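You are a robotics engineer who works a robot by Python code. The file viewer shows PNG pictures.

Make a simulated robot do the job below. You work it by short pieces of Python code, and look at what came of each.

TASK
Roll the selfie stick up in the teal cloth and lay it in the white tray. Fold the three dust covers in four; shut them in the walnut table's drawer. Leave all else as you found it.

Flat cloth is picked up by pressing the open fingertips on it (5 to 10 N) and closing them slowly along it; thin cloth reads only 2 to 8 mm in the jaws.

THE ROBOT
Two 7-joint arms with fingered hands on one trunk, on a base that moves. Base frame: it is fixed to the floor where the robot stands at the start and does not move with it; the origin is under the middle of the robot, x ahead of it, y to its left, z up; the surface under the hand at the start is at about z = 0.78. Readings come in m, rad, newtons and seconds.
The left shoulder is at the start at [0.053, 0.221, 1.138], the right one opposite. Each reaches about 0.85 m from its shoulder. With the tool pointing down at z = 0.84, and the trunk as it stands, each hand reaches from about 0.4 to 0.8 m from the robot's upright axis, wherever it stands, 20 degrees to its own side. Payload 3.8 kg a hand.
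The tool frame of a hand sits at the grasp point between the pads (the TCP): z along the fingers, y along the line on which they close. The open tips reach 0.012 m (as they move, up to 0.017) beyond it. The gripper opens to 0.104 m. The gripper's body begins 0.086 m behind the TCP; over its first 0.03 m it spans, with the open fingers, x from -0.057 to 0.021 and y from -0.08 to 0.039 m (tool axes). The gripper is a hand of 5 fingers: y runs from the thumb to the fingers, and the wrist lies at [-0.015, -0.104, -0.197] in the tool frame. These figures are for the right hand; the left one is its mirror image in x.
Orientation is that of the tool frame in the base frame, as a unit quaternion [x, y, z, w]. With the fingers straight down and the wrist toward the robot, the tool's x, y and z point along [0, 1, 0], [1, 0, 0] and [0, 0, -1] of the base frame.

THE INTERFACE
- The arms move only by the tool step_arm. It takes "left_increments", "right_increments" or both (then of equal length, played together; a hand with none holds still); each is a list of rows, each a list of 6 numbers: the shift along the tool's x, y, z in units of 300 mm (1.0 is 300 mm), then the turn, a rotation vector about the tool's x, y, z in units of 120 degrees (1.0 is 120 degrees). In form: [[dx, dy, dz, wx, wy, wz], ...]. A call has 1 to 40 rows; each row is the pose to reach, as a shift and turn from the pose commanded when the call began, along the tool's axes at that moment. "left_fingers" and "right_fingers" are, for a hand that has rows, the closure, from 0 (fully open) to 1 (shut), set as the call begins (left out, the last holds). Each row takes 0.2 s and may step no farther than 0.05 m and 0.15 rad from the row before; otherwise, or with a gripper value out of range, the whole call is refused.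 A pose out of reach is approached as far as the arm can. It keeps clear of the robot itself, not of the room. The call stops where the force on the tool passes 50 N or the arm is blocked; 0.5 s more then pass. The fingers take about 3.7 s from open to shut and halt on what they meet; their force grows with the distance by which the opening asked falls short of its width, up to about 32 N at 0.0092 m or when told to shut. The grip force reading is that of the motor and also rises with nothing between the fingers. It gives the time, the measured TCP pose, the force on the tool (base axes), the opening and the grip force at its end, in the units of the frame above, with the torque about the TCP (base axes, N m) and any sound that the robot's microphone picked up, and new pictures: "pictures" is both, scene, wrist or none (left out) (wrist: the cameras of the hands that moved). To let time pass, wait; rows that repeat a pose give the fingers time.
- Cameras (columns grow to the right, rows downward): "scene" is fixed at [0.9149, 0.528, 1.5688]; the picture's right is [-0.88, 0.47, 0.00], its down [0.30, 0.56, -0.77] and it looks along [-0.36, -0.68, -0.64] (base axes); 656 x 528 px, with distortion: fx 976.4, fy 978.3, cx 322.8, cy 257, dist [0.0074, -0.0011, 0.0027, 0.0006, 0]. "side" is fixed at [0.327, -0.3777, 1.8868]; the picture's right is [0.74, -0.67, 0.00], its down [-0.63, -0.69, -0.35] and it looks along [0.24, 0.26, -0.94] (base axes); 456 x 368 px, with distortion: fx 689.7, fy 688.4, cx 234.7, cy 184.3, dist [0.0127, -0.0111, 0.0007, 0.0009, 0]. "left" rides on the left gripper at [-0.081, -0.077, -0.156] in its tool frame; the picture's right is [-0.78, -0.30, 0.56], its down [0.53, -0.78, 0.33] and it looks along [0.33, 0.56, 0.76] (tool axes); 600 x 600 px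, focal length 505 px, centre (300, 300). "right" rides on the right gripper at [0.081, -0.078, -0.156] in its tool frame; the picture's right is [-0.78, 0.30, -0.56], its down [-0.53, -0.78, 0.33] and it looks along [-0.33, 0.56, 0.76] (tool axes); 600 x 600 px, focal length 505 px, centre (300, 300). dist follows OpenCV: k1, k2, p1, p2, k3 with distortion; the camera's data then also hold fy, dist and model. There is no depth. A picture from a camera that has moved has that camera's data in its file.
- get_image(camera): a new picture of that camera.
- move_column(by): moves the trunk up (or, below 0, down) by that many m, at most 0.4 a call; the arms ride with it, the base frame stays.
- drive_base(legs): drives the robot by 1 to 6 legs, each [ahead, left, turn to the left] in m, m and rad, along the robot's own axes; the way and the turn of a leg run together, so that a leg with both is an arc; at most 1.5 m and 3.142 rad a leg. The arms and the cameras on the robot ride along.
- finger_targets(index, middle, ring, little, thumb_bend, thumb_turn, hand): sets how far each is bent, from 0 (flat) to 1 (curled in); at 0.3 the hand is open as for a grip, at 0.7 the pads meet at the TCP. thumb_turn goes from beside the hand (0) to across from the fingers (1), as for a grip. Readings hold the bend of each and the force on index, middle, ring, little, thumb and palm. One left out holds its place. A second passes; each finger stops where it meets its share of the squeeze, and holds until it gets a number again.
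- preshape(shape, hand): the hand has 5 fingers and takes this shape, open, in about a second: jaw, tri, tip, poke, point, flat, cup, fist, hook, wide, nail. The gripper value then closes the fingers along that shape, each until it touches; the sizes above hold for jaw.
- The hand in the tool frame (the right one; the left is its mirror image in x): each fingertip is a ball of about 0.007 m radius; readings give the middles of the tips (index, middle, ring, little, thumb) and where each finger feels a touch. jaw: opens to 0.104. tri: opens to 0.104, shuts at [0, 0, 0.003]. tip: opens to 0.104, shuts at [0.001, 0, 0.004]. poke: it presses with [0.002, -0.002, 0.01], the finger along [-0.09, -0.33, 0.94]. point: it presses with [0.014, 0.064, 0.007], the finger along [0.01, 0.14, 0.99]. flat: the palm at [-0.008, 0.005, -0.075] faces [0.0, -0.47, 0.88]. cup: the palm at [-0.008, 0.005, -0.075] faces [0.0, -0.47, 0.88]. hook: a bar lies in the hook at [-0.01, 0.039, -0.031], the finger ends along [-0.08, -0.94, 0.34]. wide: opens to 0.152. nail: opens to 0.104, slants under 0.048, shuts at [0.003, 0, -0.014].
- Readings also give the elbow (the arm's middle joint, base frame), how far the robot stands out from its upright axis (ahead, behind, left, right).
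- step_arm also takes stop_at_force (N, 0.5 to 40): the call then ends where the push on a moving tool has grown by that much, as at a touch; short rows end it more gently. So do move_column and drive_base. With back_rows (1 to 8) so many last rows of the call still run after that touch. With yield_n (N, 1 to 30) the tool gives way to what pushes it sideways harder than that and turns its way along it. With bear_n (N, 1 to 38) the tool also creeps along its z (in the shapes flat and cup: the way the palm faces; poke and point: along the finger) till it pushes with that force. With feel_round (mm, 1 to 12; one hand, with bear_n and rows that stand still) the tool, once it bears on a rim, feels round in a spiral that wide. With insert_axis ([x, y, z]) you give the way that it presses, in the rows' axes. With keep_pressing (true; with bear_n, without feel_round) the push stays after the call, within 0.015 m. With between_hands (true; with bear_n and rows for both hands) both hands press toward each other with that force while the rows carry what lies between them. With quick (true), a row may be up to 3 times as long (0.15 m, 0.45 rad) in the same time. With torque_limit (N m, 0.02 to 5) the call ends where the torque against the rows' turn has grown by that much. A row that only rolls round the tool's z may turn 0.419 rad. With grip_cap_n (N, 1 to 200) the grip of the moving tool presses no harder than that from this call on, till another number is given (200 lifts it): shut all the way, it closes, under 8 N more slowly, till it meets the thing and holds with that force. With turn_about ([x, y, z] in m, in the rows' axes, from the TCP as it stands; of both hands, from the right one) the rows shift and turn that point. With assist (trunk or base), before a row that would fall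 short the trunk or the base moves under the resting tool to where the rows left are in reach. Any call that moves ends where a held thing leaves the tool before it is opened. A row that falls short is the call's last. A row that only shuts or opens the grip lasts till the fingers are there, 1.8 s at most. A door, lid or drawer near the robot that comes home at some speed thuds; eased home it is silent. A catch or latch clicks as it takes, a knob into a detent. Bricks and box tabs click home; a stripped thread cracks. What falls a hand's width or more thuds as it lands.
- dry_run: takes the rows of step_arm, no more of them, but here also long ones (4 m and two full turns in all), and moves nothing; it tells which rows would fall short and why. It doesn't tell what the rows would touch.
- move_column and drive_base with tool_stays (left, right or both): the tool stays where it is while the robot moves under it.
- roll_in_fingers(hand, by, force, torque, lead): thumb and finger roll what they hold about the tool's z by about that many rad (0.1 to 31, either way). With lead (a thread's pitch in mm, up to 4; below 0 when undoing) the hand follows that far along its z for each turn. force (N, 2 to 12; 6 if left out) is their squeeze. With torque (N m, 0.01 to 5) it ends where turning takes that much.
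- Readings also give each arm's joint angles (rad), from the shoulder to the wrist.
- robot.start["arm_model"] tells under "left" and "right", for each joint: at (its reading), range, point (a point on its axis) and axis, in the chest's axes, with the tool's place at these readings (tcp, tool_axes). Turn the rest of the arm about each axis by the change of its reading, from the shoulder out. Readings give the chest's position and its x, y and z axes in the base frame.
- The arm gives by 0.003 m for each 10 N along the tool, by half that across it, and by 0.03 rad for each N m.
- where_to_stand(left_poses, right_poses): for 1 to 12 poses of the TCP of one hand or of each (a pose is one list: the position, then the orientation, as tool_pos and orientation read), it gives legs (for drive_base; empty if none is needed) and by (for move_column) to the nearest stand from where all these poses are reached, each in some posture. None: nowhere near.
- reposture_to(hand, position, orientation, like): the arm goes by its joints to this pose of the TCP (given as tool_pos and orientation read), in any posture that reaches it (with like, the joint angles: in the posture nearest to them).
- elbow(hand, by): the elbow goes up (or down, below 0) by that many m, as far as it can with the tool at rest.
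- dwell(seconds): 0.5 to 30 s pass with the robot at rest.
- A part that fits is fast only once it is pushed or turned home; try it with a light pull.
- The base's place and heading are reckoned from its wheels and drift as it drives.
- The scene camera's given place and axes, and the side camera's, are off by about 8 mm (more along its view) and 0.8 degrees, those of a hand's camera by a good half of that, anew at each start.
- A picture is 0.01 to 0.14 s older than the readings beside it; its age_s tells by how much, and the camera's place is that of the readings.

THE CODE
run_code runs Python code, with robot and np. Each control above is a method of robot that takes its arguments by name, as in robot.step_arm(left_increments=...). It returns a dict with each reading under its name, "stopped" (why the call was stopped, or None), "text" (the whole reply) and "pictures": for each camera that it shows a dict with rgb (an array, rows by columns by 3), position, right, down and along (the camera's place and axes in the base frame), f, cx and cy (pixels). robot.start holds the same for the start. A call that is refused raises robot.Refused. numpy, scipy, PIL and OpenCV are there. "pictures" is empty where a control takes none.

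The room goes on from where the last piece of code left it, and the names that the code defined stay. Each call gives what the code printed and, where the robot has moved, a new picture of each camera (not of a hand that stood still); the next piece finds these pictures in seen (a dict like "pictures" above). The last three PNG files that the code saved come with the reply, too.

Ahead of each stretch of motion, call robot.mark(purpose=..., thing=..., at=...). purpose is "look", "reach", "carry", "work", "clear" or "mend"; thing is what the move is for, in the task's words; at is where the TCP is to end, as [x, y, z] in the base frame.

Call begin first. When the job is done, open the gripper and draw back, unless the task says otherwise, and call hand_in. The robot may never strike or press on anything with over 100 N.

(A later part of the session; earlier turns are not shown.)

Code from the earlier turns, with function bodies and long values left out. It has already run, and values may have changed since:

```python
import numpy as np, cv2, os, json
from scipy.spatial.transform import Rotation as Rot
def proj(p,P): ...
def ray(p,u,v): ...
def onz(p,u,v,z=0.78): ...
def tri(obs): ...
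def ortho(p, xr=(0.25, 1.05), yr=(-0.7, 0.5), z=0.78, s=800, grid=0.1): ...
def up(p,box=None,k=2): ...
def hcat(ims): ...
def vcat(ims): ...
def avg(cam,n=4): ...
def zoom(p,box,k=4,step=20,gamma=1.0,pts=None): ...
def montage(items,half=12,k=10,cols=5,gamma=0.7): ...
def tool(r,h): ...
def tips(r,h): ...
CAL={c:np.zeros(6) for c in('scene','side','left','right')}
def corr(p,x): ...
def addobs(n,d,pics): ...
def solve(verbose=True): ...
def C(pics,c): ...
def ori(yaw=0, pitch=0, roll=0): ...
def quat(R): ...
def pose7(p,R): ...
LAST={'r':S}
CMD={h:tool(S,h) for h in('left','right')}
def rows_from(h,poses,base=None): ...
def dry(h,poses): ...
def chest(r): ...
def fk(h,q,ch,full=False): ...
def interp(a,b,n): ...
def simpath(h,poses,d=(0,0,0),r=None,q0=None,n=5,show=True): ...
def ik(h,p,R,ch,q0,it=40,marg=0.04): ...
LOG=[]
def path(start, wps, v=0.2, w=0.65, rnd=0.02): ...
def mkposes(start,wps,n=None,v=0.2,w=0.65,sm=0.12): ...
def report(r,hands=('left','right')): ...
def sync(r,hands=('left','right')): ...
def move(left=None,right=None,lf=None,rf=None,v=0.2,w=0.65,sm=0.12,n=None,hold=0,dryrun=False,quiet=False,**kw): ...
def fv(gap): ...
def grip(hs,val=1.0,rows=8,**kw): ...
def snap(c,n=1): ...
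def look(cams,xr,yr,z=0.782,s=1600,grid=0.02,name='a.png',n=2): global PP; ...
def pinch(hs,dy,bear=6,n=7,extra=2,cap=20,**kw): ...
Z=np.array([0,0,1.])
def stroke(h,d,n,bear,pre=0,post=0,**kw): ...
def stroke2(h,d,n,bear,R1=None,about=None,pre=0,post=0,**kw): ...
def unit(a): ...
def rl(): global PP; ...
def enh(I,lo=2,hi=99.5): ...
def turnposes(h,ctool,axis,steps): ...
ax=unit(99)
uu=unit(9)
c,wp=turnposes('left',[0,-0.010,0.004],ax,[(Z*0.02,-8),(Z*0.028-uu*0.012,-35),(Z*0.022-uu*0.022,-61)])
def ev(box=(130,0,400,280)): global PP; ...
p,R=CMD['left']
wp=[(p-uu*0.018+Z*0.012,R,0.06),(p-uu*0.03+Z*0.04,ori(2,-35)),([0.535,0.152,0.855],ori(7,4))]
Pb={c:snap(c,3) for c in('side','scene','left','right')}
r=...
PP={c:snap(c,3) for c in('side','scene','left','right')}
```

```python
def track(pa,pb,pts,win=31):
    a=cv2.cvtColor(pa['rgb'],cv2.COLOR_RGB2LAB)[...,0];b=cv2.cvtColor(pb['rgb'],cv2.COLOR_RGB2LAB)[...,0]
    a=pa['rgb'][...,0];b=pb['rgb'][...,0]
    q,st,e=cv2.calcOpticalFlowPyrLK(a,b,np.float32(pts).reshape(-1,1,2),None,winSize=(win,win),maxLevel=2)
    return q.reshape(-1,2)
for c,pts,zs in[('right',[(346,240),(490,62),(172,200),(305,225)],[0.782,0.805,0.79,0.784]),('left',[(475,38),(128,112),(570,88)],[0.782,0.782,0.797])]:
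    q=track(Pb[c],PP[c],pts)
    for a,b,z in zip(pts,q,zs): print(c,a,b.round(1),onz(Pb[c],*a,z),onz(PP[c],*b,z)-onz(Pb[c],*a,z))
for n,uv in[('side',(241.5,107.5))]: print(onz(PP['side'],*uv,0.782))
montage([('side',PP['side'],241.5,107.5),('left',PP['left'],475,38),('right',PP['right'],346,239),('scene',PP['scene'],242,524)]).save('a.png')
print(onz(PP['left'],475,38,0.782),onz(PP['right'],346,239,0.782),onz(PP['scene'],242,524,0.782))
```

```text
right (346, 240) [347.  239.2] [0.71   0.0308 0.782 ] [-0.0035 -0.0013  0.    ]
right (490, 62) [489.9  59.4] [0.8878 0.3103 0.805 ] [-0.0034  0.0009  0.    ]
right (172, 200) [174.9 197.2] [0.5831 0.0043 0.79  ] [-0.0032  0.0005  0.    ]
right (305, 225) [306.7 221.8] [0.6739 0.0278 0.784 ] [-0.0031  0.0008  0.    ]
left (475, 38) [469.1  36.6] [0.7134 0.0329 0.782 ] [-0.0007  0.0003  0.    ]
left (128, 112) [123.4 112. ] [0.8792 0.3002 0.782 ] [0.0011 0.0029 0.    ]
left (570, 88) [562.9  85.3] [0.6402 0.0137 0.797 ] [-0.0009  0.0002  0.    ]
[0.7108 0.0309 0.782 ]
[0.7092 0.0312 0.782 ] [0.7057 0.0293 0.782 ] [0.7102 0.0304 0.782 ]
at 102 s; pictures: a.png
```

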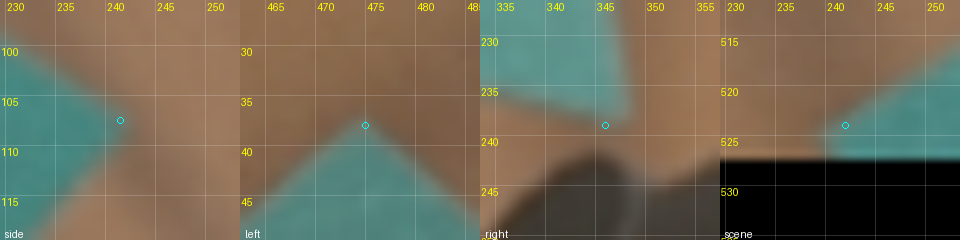

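```python
WS=np.array([-0.002,0,0.])
def snap(c,n=1):
    p=corr(avg(c,n),CAL[c])
    if c in('side','scene'):
        p['position']=WR@p['position']+WS
        for k in('right','down','along'): p[k]=WR@p[k]
    return p
WR=np.eye(3)
PR=np.array([0.668,0.168,0.799]);PL=np.array([0.537,0.152,0.823])
kw=dict(right=[(PR+[0,-0.04,0.05],ori(80)),(PR,ori(82),0.07)],left=[(PL,ori(8,4))])
move(**kw,dryrun=True)
robot.mark(purpose='mend',thing='teal cloth',at=PR.tolist())
r=move(**kw,v=0.18); sync(r)
r=robot.step_arm(left_increments=[[0]*6]*7,bear_n=4,keep_pressing=True); LAST['r']=r; sync(r); report(r); print(tips(r,'left'),r.get('left_touch'),r['left_moment'])
```

```text
13 rows; every row is in reach
left 
t=107.2 stopped: None []
  left [0.5376 0.152  0.823 ] ypr [ 7.9  3.9 -0.1] F [0.0, -0.3, 0.0] gap 0.0974 grip 0.0 ff [0.0, 0.0, 0.0, 0.0, 0.0, 0.0] q [ 0.6   0.95 -0.86  2.42  0.4  -1.62  1.25] elb [0.3  0.44 0.97]
  right [0.6692 0.1681 0.7981] ypr [81.7  0.2 -0.1] F [0.2, -0.2, 0.2] gap 0.0322 grip 0.1 ff [0.0, 0.0, 0.0, 0.0, 0.1, 0.1] q [ 1.29  0.01 -1.34  1.05  1.4  -0.96 -0.54] elb [ 0.47 -0.2   1.02]
t=109.2 stopped: None []
  left [0.5373 0.1521 0.8193] ypr [8.  3.4 0.1] F [-0.2, -0.5, 3.6] gap 0.0971 grip 0.1 ff [0.1, 0.1, 0.0, 0.1, 0.0, 0.0] q [ 0.58  0.95 -0.87  2.42  0.38 -1.61  1.25] elb [0.3  0.45 0.97]
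  right [0.6688 0.1679 0.7986] ypr [81.7  0.1 -0.2] F [0.4, -0.1, 0.2] gap 0.0322 grip 0.2 ff [0.0, 0.0, 0.0, 0.1, 0.0, 0.1] q [ 1.29  0.01 -1.34  1.05  1.4  -0.96 -0.54] elb [ 0.47 -0.2   1.02]
[[0.5966 0.1543 0.8131]
 [0.5932 0.1706 0.8119]
 [0.5924 0.1876 0.8157]
 [0.5883 0.2024 0.8354]
 [0.4785 0.1433 0.8209]] None [0.08, -0.25, 0.0]
at 110 s; pictures: scene, right, left, side
```

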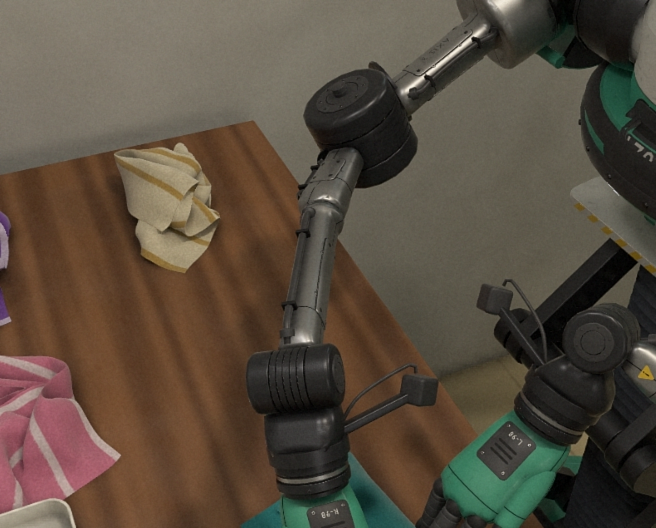

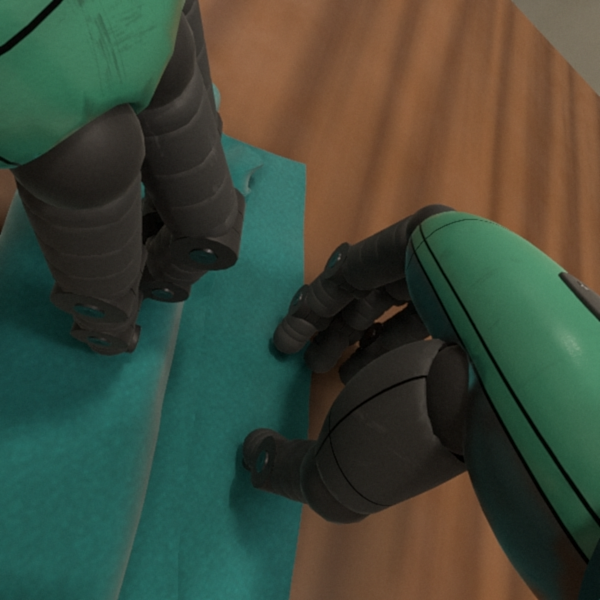

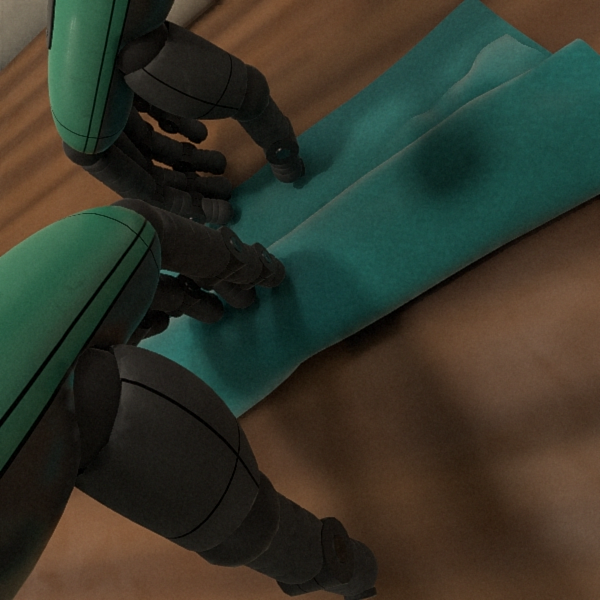

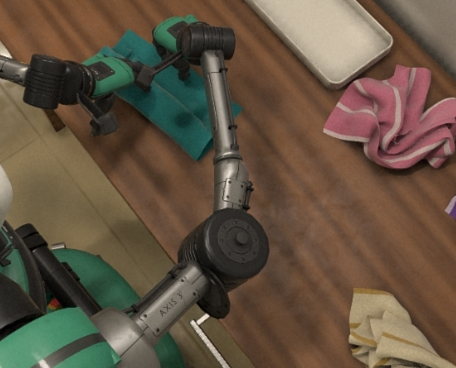

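```python
p,R=CMD['right']
robot.mark(purpose='mend',thing='teal cloth',at=[0.735,0.178,0.795])
r=move(right=[(p+[-0.006,0,-0.001],R)],v=0.04,sm=0.02,quiet=True)
r=stroke2('right',unit(8)*0.045,12,11,pre=4)
report(r,['left'])
```

```text
t=115.1 stopped: None []
  right [0.7056 0.177  0.792 ] ypr [82.  -0.3  0.1] F [-2.7, 0.3, 11.4] gap 0.0252 grip 1.3 ff [1.1, 0.0, 0.1, 0.1, 0.8, 0.0] q [ 1.32 -0.17 -1.28  0.67  1.5  -0.97 -0.79] elb [ 0.46 -0.14  1.04]
[[0.0104, 0.0165, 0.0109], None, None, None, [0.0046, -0.0175, 0.0119]] [-0.01, 0.06, 0.02] 
 [[0.7012 0.1949 0.7885]
 [0.717  0.1928 0.7891]
 [0.7346 0.1883 0.7914]
 [0.7502 0.188  0.8038]
 [0.7024 0.1623 0.7896]]
t=115.1 stopped: None []
  left [0.5358 0.1516 0.8142] ypr [8.  3.9 0.1] F [0.1, -0.1, 0.1] gap 0.0974 grip 0.0 ff [0.0, 0.0, 0.1, 0.0, 0.0, 0.0] q [ 0.58  0.95 -0.88  2.4   0.38 -1.59  1.25] elb [0.3  0.44 0.97]
at 115 s; pictures: scene, right, left, side
```

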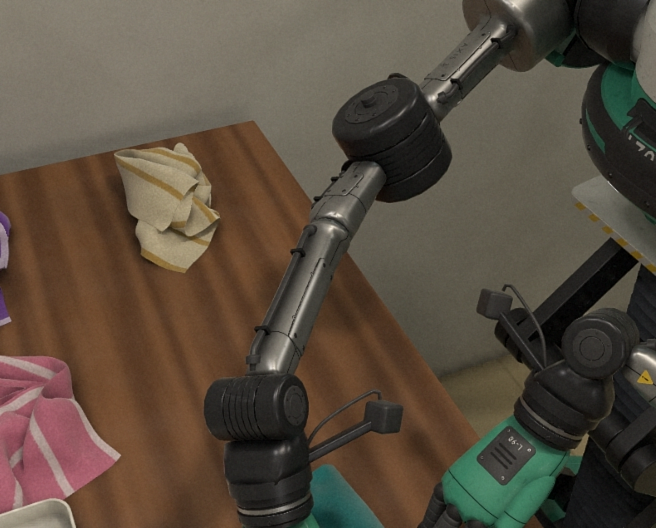

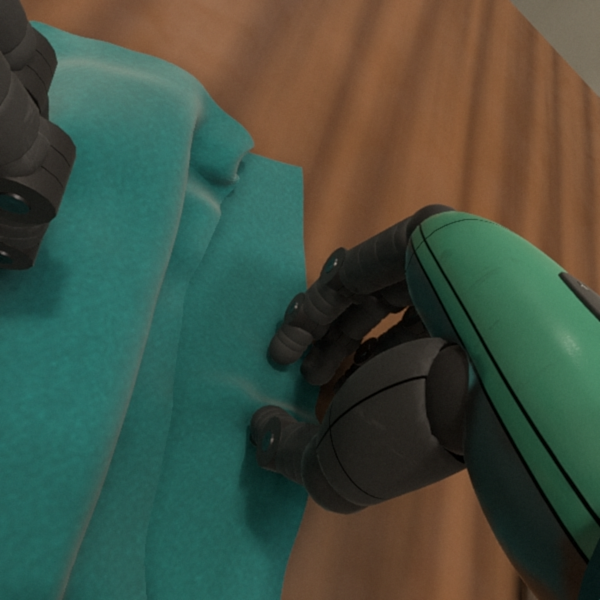

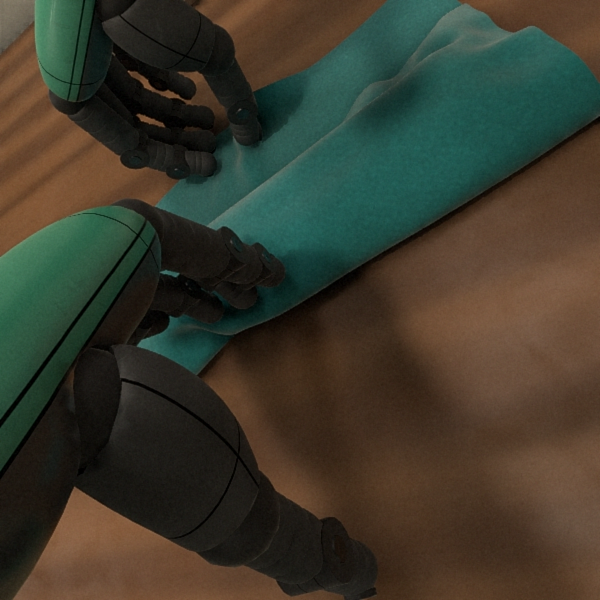

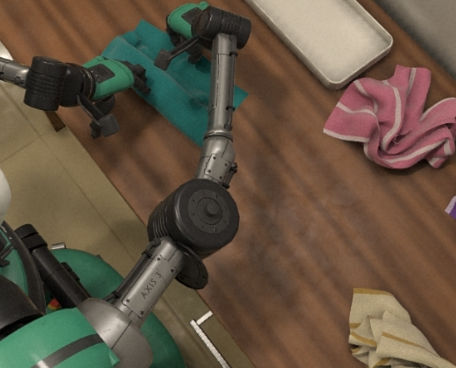

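```python
print(LOG[-1][-900:])
look(['side','right','left'],(0.54,0.8),(-0.03,0.33),z=0.785,s=2000)
```

```text
0.001]
right_ft_force: [-2.7, 0.3, 11.4]
right_moment: [-0.01, 0.06, 0.02]
right_finger_gap: 0.0252
right_grip_force: 1.3
right_shape: jaw
right_bend: [0.64, 0.63, 0.64, 0.64, 0.61, 1.0]
right_finger forces: [1.1, 0.0, 0.1, 0.1, 0.8, 0.0]
right_fingertips: [[0.0068, 0.0171, 0.0036], [-0.0091, 0.0172, 0.003], [-0.0271, 0.0152, 0.0006], [-0.0426, 0.0172, -0.0118], [0.0011, -0.015, 0.0023]]
right_touch: [[0.0104, 0.0165, 0.0109], -, -, -, [0.0046, -0.0175, 0.0119]]
right_joint angles: [1.323, -0.169, -1.281, 0.67, 1.501, -0.972, -0.789]
right_elbow: [0.463, -0.1449, 1.0352]
right joints allow a turn about the tool's z of: [1.745, -0.175]
trunk travel left (down, up): [-0.216, 0.24]
robot x, y, heading: [0.1481, -0.0027, -0.002]
stands out: [0.62, 0.33, 0.51, 0.3]
chest position: [0.1587, -0.0, 1.1434]
chest axes: [[0.9887, -0.0041, -0.1502], [0.0042, 1.0, 0.0003], [0.1502, -0.0009, 0.9887]]
at 119 s; pictures: a.png
```

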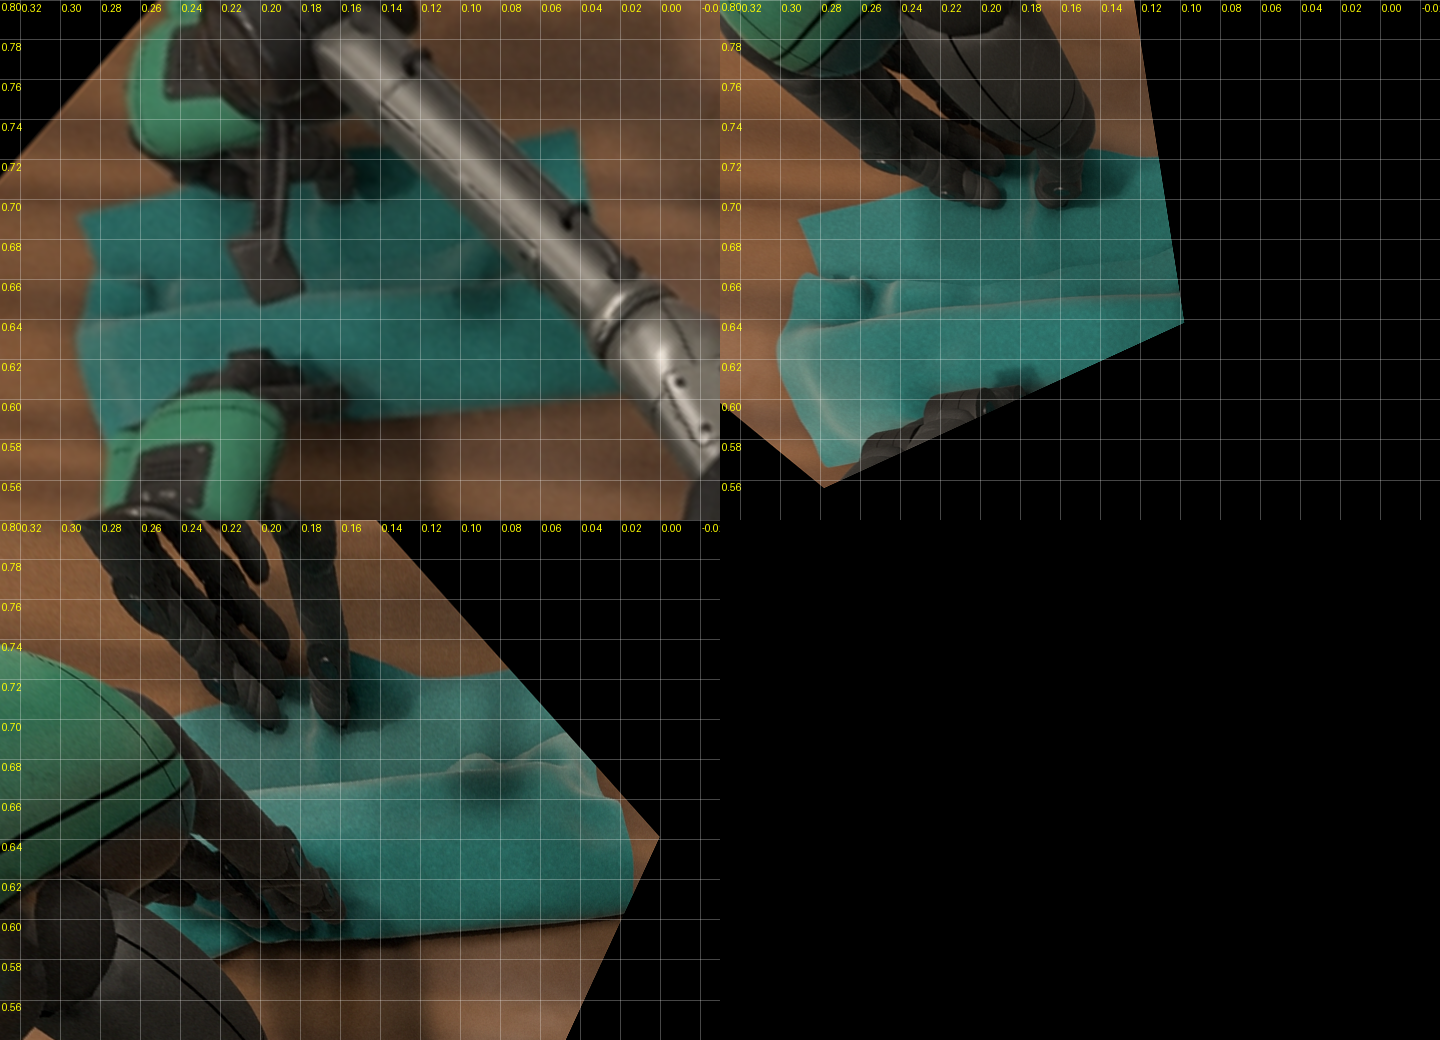

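```python
sync(LAST['r'],['left']); p,R=CMD['left']
ft=np.array([0.003,0.056,0.004])
R1=ori(8,6); A=np.array([0.617,0.172,0.812])-R1@ft
robot.mark(purpose='mend',thing='selfie stick',at=(A-unit(8)*0.06).tolist())
wp=[(p+Z*0.012+[0.004,0.003,0],R),(A+Z*0.012,R1),(A,R1)]
print(dry('left',[(A,R1),(np.array([0.55,0.163,0.812])-ori(8,20)@ft,ori(8,20))]))
r=move(left=wp,v=0.06); sync(r,['left'])
r=stroke2('left',-unit(8)*0.035+Z*0.005,12,5,R1=ori(8,13),about=ft,pre=4)
report(r,['right'])
look(['side','right','left'],(0.52,0.78),(-0.03,0.33),z=0.785,s=2000,n=1)
```

```text
every row is in reach
left fingertips at the last pose, as now bent (base frame): [[0.554, 0.155, 0.801], [0.552, 0.171, 0.8], [0.551, 0.189, 0.803], [0.552, 0.204, 0.823], [0.444, 0.145, 0.843]]
t=121.2 stopped: None []
  left [0.5625 0.1609 0.8164] ypr [ 7.9  5.  -0.4] F [-2.8, 0.0, 9.8] gap 0.0969 grip 0.1 ff [2.1, 0.0, 0.1, 0.1, 0.1, 0.0] q [ 0.61  0.93 -0.83  2.32  0.46 -1.56  1.18] elb [0.3  0.44 0.97]
t=125.2 stopped: None []
  left [0.5253 0.1562 0.8048] ypr [ 8.2 14.1  0.3] F [0.2, -0.2, -0.1] gap 0.0971 grip 0.1 ff [0.0, 0.0, 0.0, 0.0, 0.0, 0.1] q [ 0.59  0.92 -0.82  2.33  0.58 -1.64  1.18] elb [0.3  0.44 0.97]
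None [0.03, 0.04, 0.01] 
 [[0.5815 0.1587 0.7876]
 [0.5797 0.1743 0.7866]
 [0.5786 0.1917 0.7903]
 [0.5781 0.207  0.8101]
 [0.4679 0.1473 0.8174]]
t=125.2 stopped: None []
  right [0.7058 0.1765 0.7926] ypr [82.  -0.3  0.1] F [-1.9, 0.1, 10.7] gap 0.0252 grip 1.1 ff [1.3, 0.1, 0.1, 0.0, 0.7, 0.1] q [ 1.32 -0.17 -1.28  0.68  1.5  -0.97 -0.78] elb [ 0.46 -0.15  1.04]
at 127 s; pictures: scene, left, side, a.png
```

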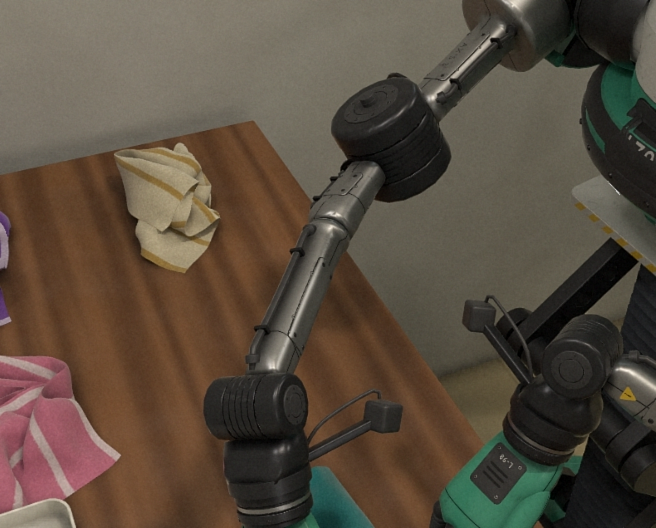

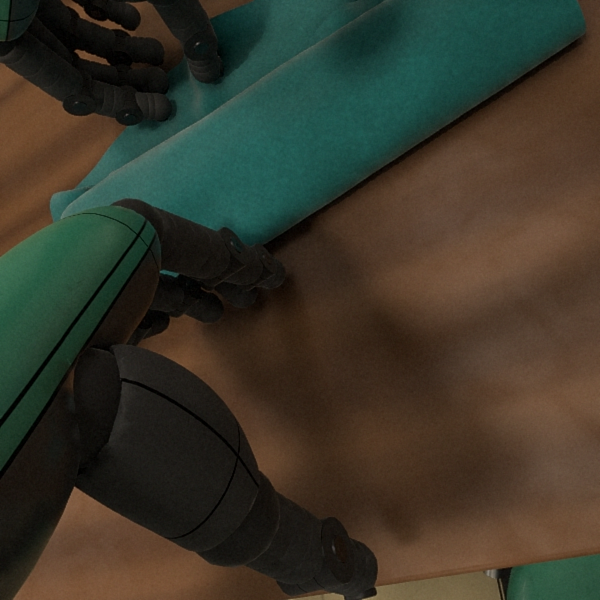

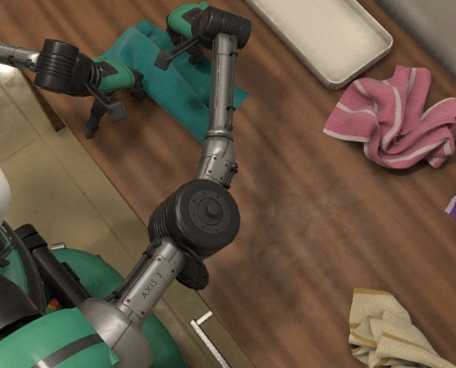

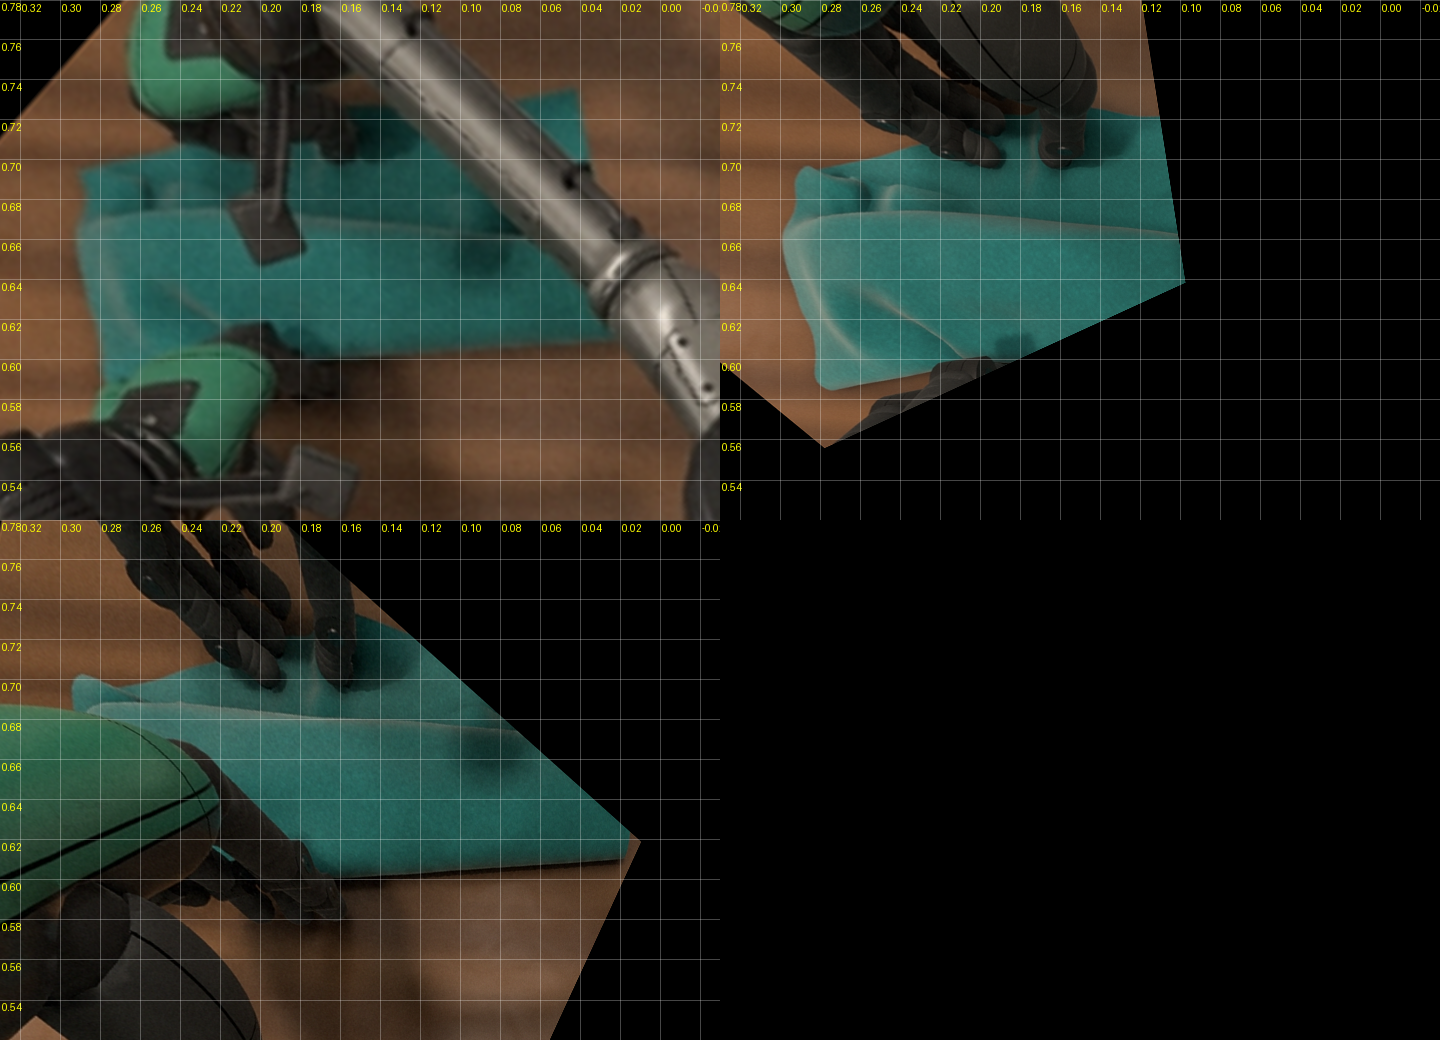

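```python
sync(LAST['r'],['left']); p,R=CMD['left']
robot.mark(purpose='mend',thing='teal cloth',at=[0.62,0.37,0.87])
wp=[(p+[-0.002,0.005,0.05],R,0.1),([0.54,0.30,0.875],ori(-35,5)),([0.62,0.38,0.87],ori(-72))]
move(left=wp,dryrun=True)
r=move(left=wp,v=0.18,lf=fv(0.036)); sync(r)
robot.mark(purpose='mend',thing='teal cloth',at=CMD['right'][0].tolist())
r=pinch(['right'],0.0,bear=8,n=4,extra=2)
look(['side','right','left'],(0.52,0.78),(-0.03,0.33),z=0.785,s=2000,n=1)
```

```text
16 rows; every row is in reach
left 
t=131.6 stopped: None []
  left [0.6212 0.3798 0.8702] ypr [-72.2   0.    0. ] F [0.3, -0.4, -0.1] gap 0.0365 grip 0.1 ff [0.1, 0.1, 0.1, 0.0, 0.0, 0.1] q [ 0.67  1.26 -0.49  1.54  1.89 -1.35 -1.19] elb [0.27 0.49 1.06]
t=133.5 stopped: None []
  right [0.7079 0.1762 0.7923] ypr [81.7 -0.3  0. ] F [2.2, 0.5, 9.7] gap 0.0067 grip 20.0 ff [0.0, 0.0, 0.0, 0.0, 0.0, 0.0] q [ 1.32 -0.17 -1.28  0.67  1.5  -0.97 -0.79] elb [ 0.46 -0.15  1.04]
['left_fingertips: [[-0.0062, 0.0254, 0.0039], [0.0109, 0.0247, 0.0035], [0.0284, 0.0246, 0.0009], [0.0431, 0.0273, -0.0117], [0.0007, -0.026, 0.0029]]', 'right_fingertips: [[0.007, 0.0087, 0.0031], [-0.0111, 0.0082, 0.0029], [-0.0272, 0.0062, 0.0017], [-0.042, 0.0087, -0.0123], [0.0006, 0.0038, -0.0024]]']
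at 134 s; pictures: scene, right, left, side, a.png
```

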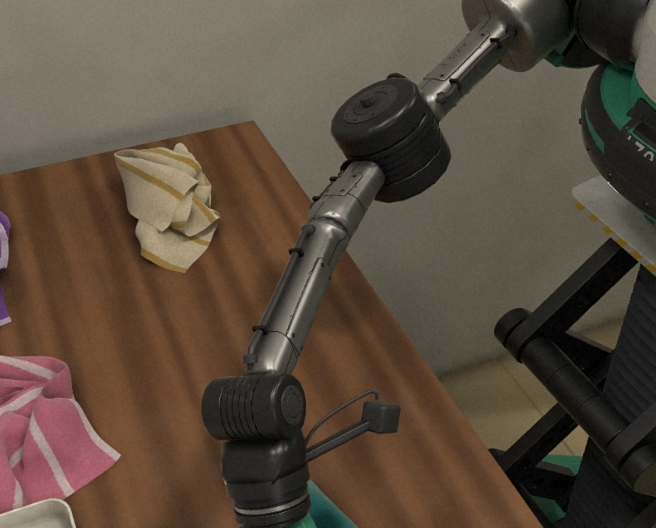

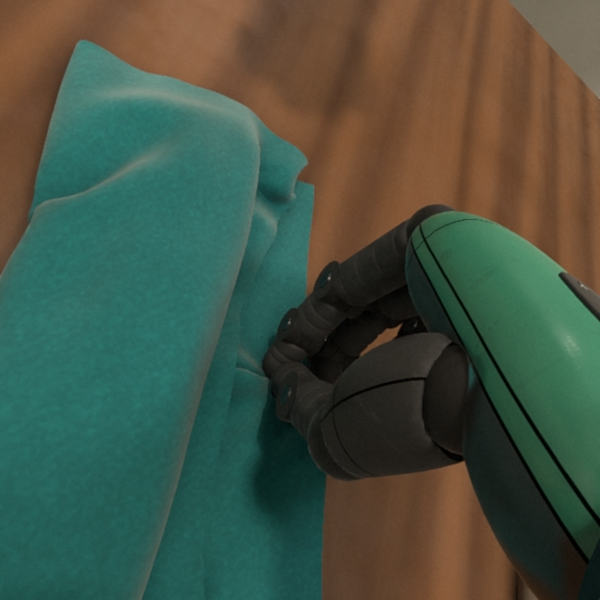

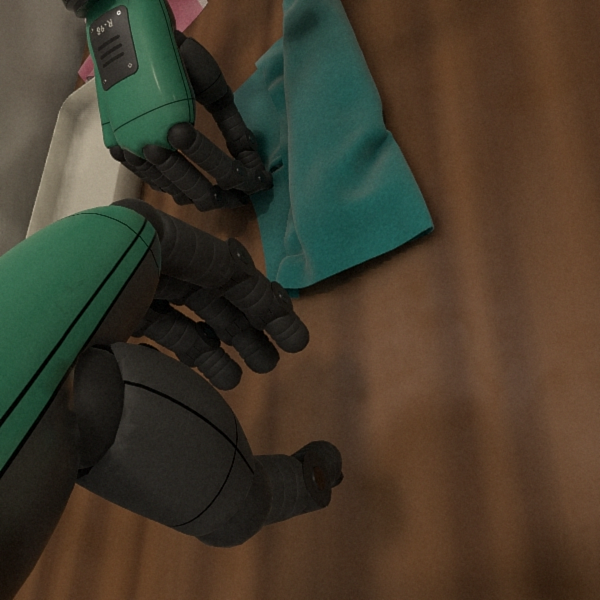

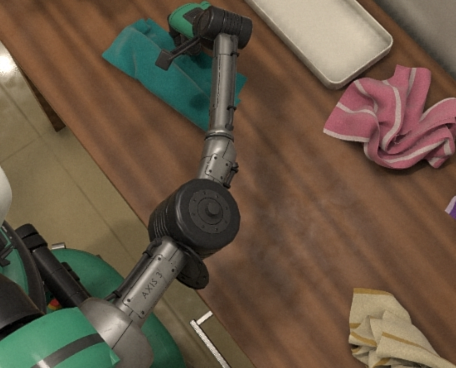

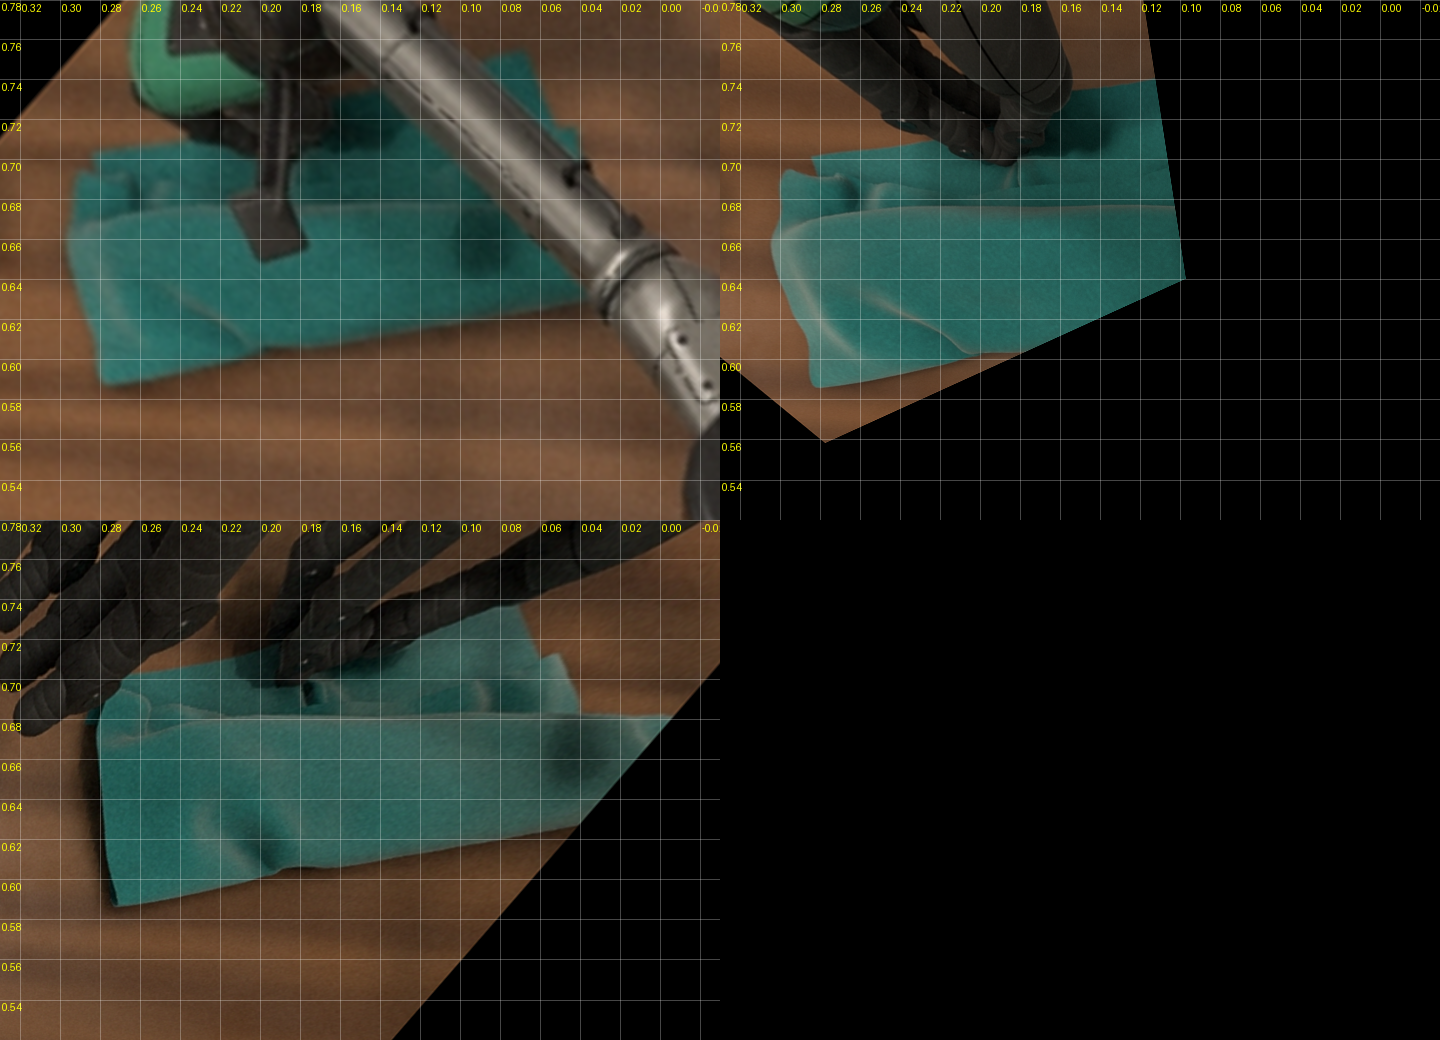

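```python
p,R=CMD['right']; uu=unit(10)
robot.mark(purpose='mend',thing='teal cloth',at=(p-uu*0.03+Z*0.09).tolist())
r=move(right=[(p-uu*0.008+Z*0.045,R),(p-uu*0.03+Z*0.09,R)],v=0.05); sync(r)
```

```text
t=136.4 stopped: None []
  right [0.6783 0.1696 0.8764] ypr [82.   0.2  0.1] F [-0.3, 0.0, -0.4] gap 0.0035 grip 20.2 ff [0.1, 0.1, 0.0, 0.0, 0.0, 0.0] q [ 1.51  0.03 -1.44  1.08  1.61 -1.   -0.48] elb [ 0.49 -0.2   1.08]
at 137 s; pictures: scene, right, side
```

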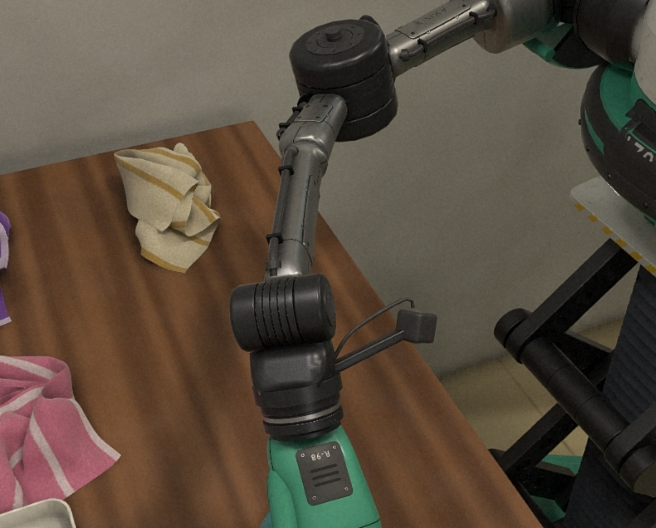

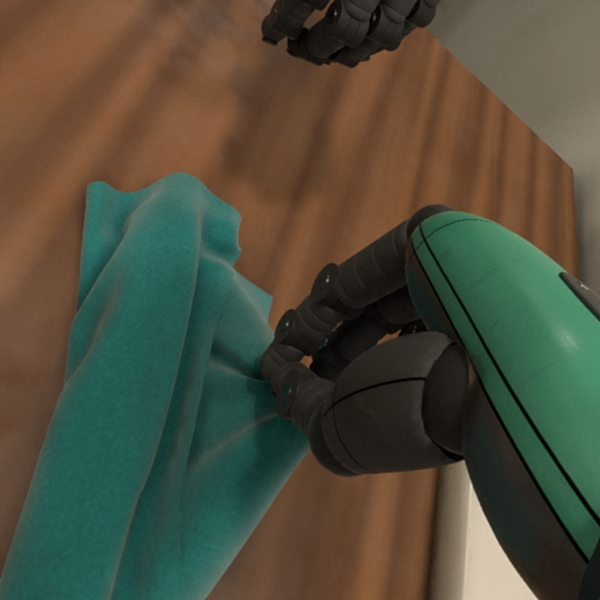

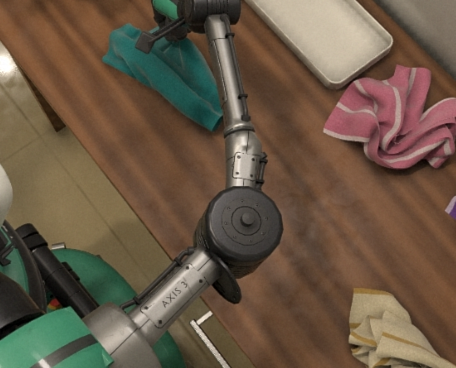

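```python
PP={c:snap(c,2) for c in('side','left','right')}
hcat([enh(zoom(PP['left'],(180,0,500,320),2.5,step=0)),enh(zoom(PP['side'],(90,0,260,150),5,step=0))]).save('a.png')
```

```text
at 137 s; pictures: a.png
```

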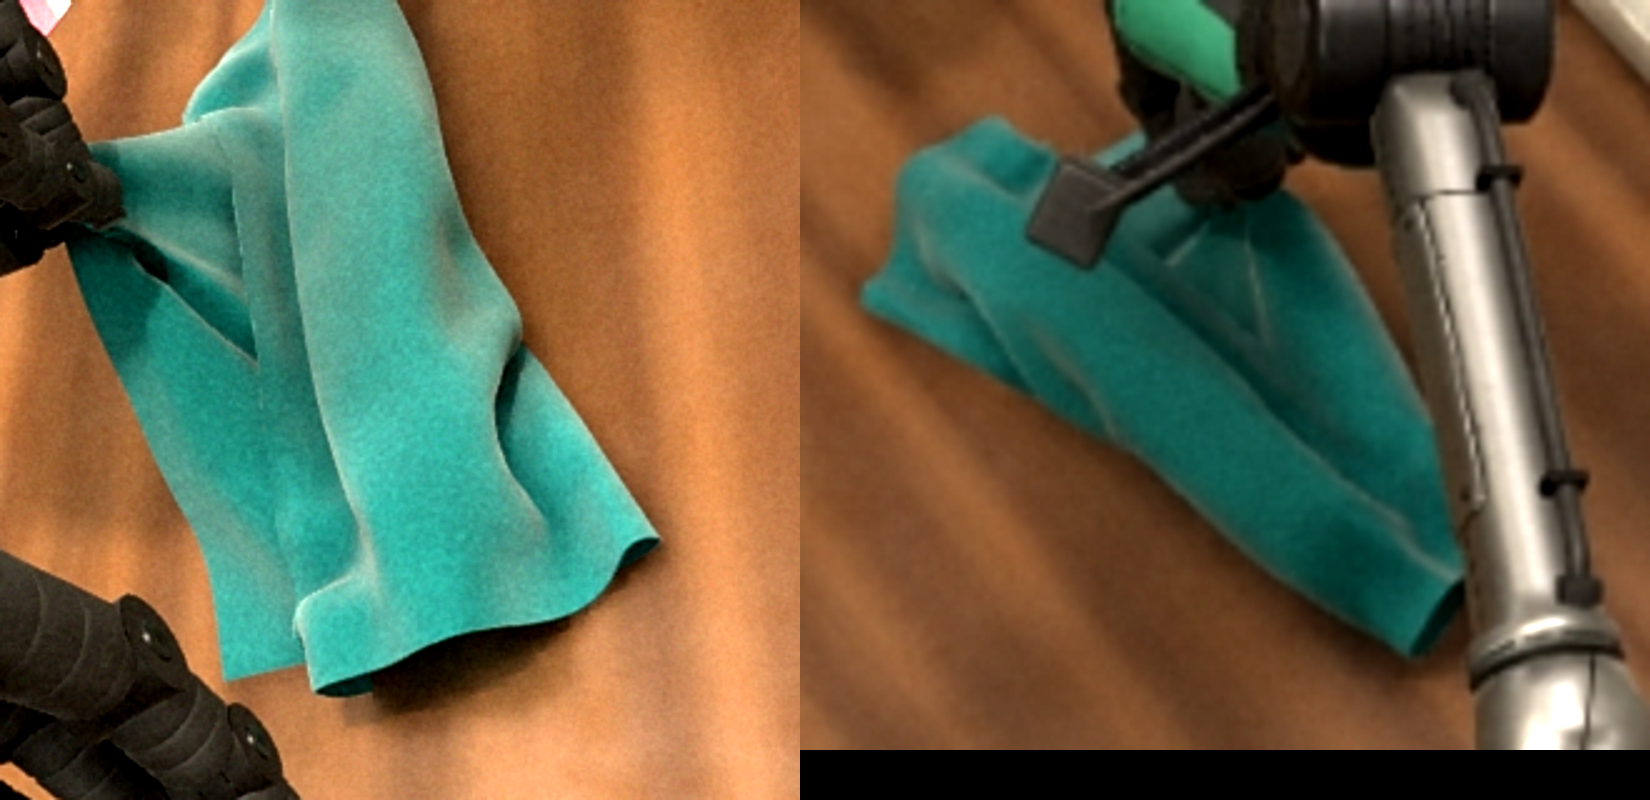

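```python
p,R=CMD['right']
robot.mark(purpose='mend',thing='teal cloth',at=(p+[-0.02,-0.02,0.055]).tolist())
r=move(right=[(p+[-0.02,-0.02,0.055],R)],v=0.04); sync(r)
PP={c:snap(c,2) for c in('side','left','right')}
hcat([enh(zoom(PP['left'],(180,0,500,320),2.5,step=0)),enh(zoom(PP['side'],(90,0,260,170),5,step=0))]).save('a.png')
```

```text
t=139.1 stopped: None []
  right [0.6576 0.1495 0.9309] ypr [82.1  0.1  0.1] F [0.1, -0.3, -0.5] gap 0.0035 grip 20.1 ff [0.0, 0.1, 0.0, 0.1, 0.0, 0.1] q [ 1.59  0.15 -1.42  1.29  1.62 -1.05 -0.36] elb [ 0.49 -0.24  1.1 ]
at 140 s; pictures: scene, right, side, a.png
```

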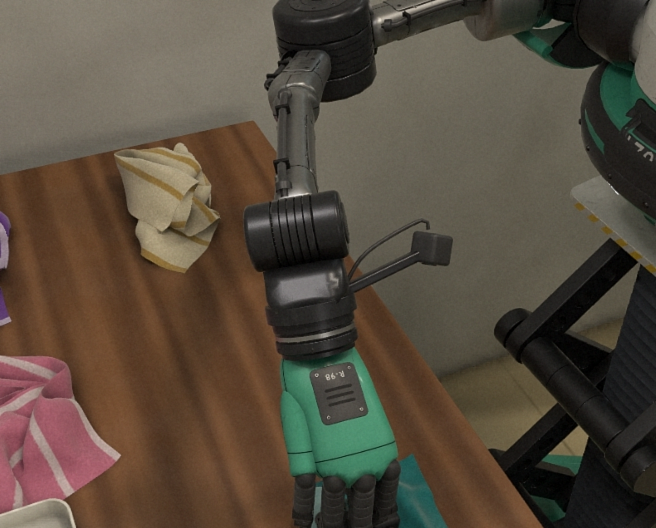

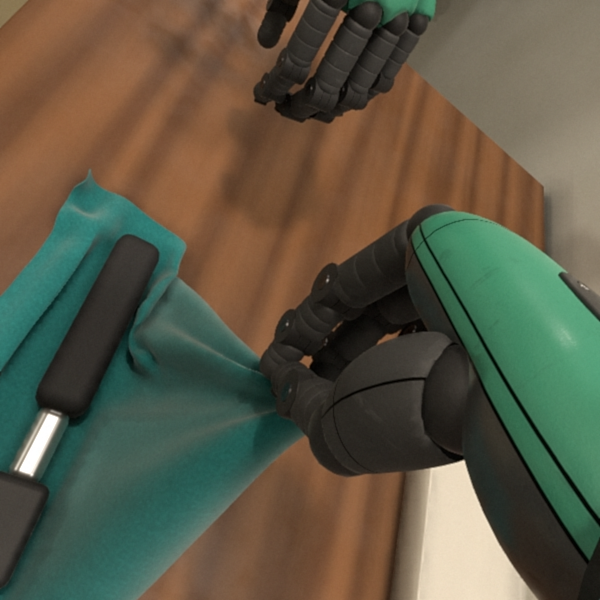

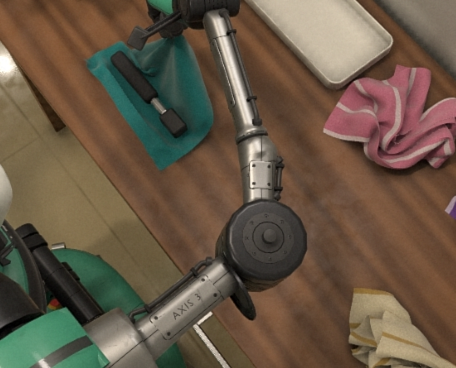

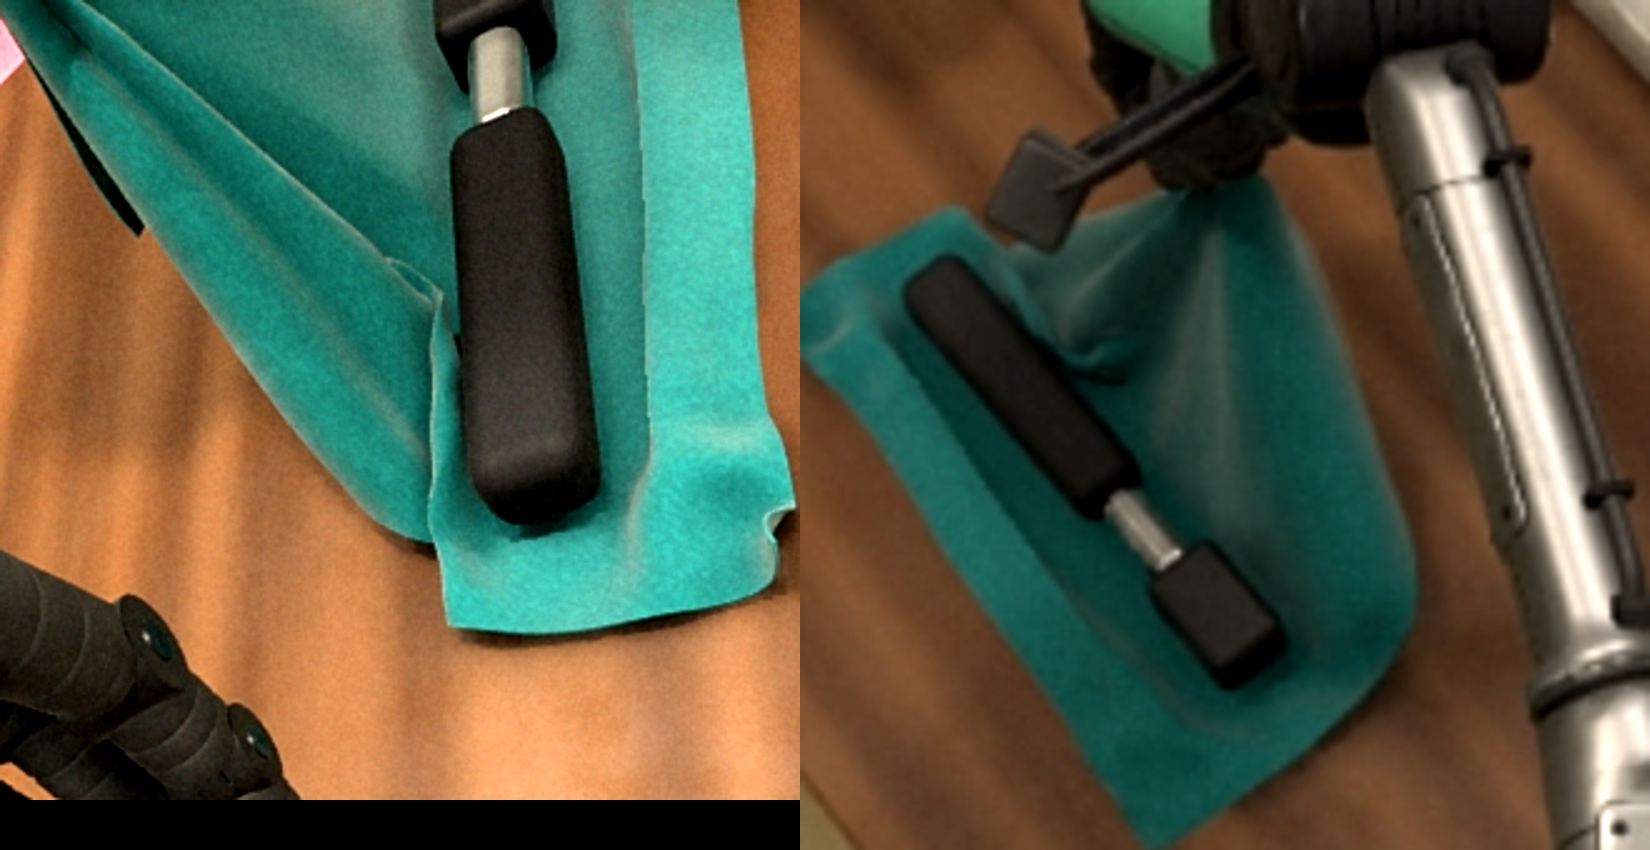

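```python
for n,uv in[('handle end',(114.5,53.5)),('head end',(181,133))]: print(n,onz(PP['side'],*uv,0.806))
for n,uv in[('NR',(160,169.5)),('NL',(87,63))]: print(n,onz(PP['side'],*uv,0.782))
p,R=CMD['right']
def lean(R,deg,yaw=0): return Rot.from_rotvec(np.radians(deg)*unit(90+yaw)).as_matrix()@R   # + : wrist away from robot
wp=[([0.70,0.152,0.905],lean(R,-6)),([0.745,0.155,0.85],lean(R,-14)),([0.765,0.156,0.802],lean(R,-18))]
move(right=wp,v=0.07,dryrun=True)
```

```text
handle end [0.6029 0.2526 0.806 ]
head end [0.5908 0.0543 0.806 ]
NR [0.5257 0.0352 0.782 ]
NL [0.5595 0.2841 0.782 ]
15 rows; every row is in reach
right
at 140 s; pictures: scene, side
```

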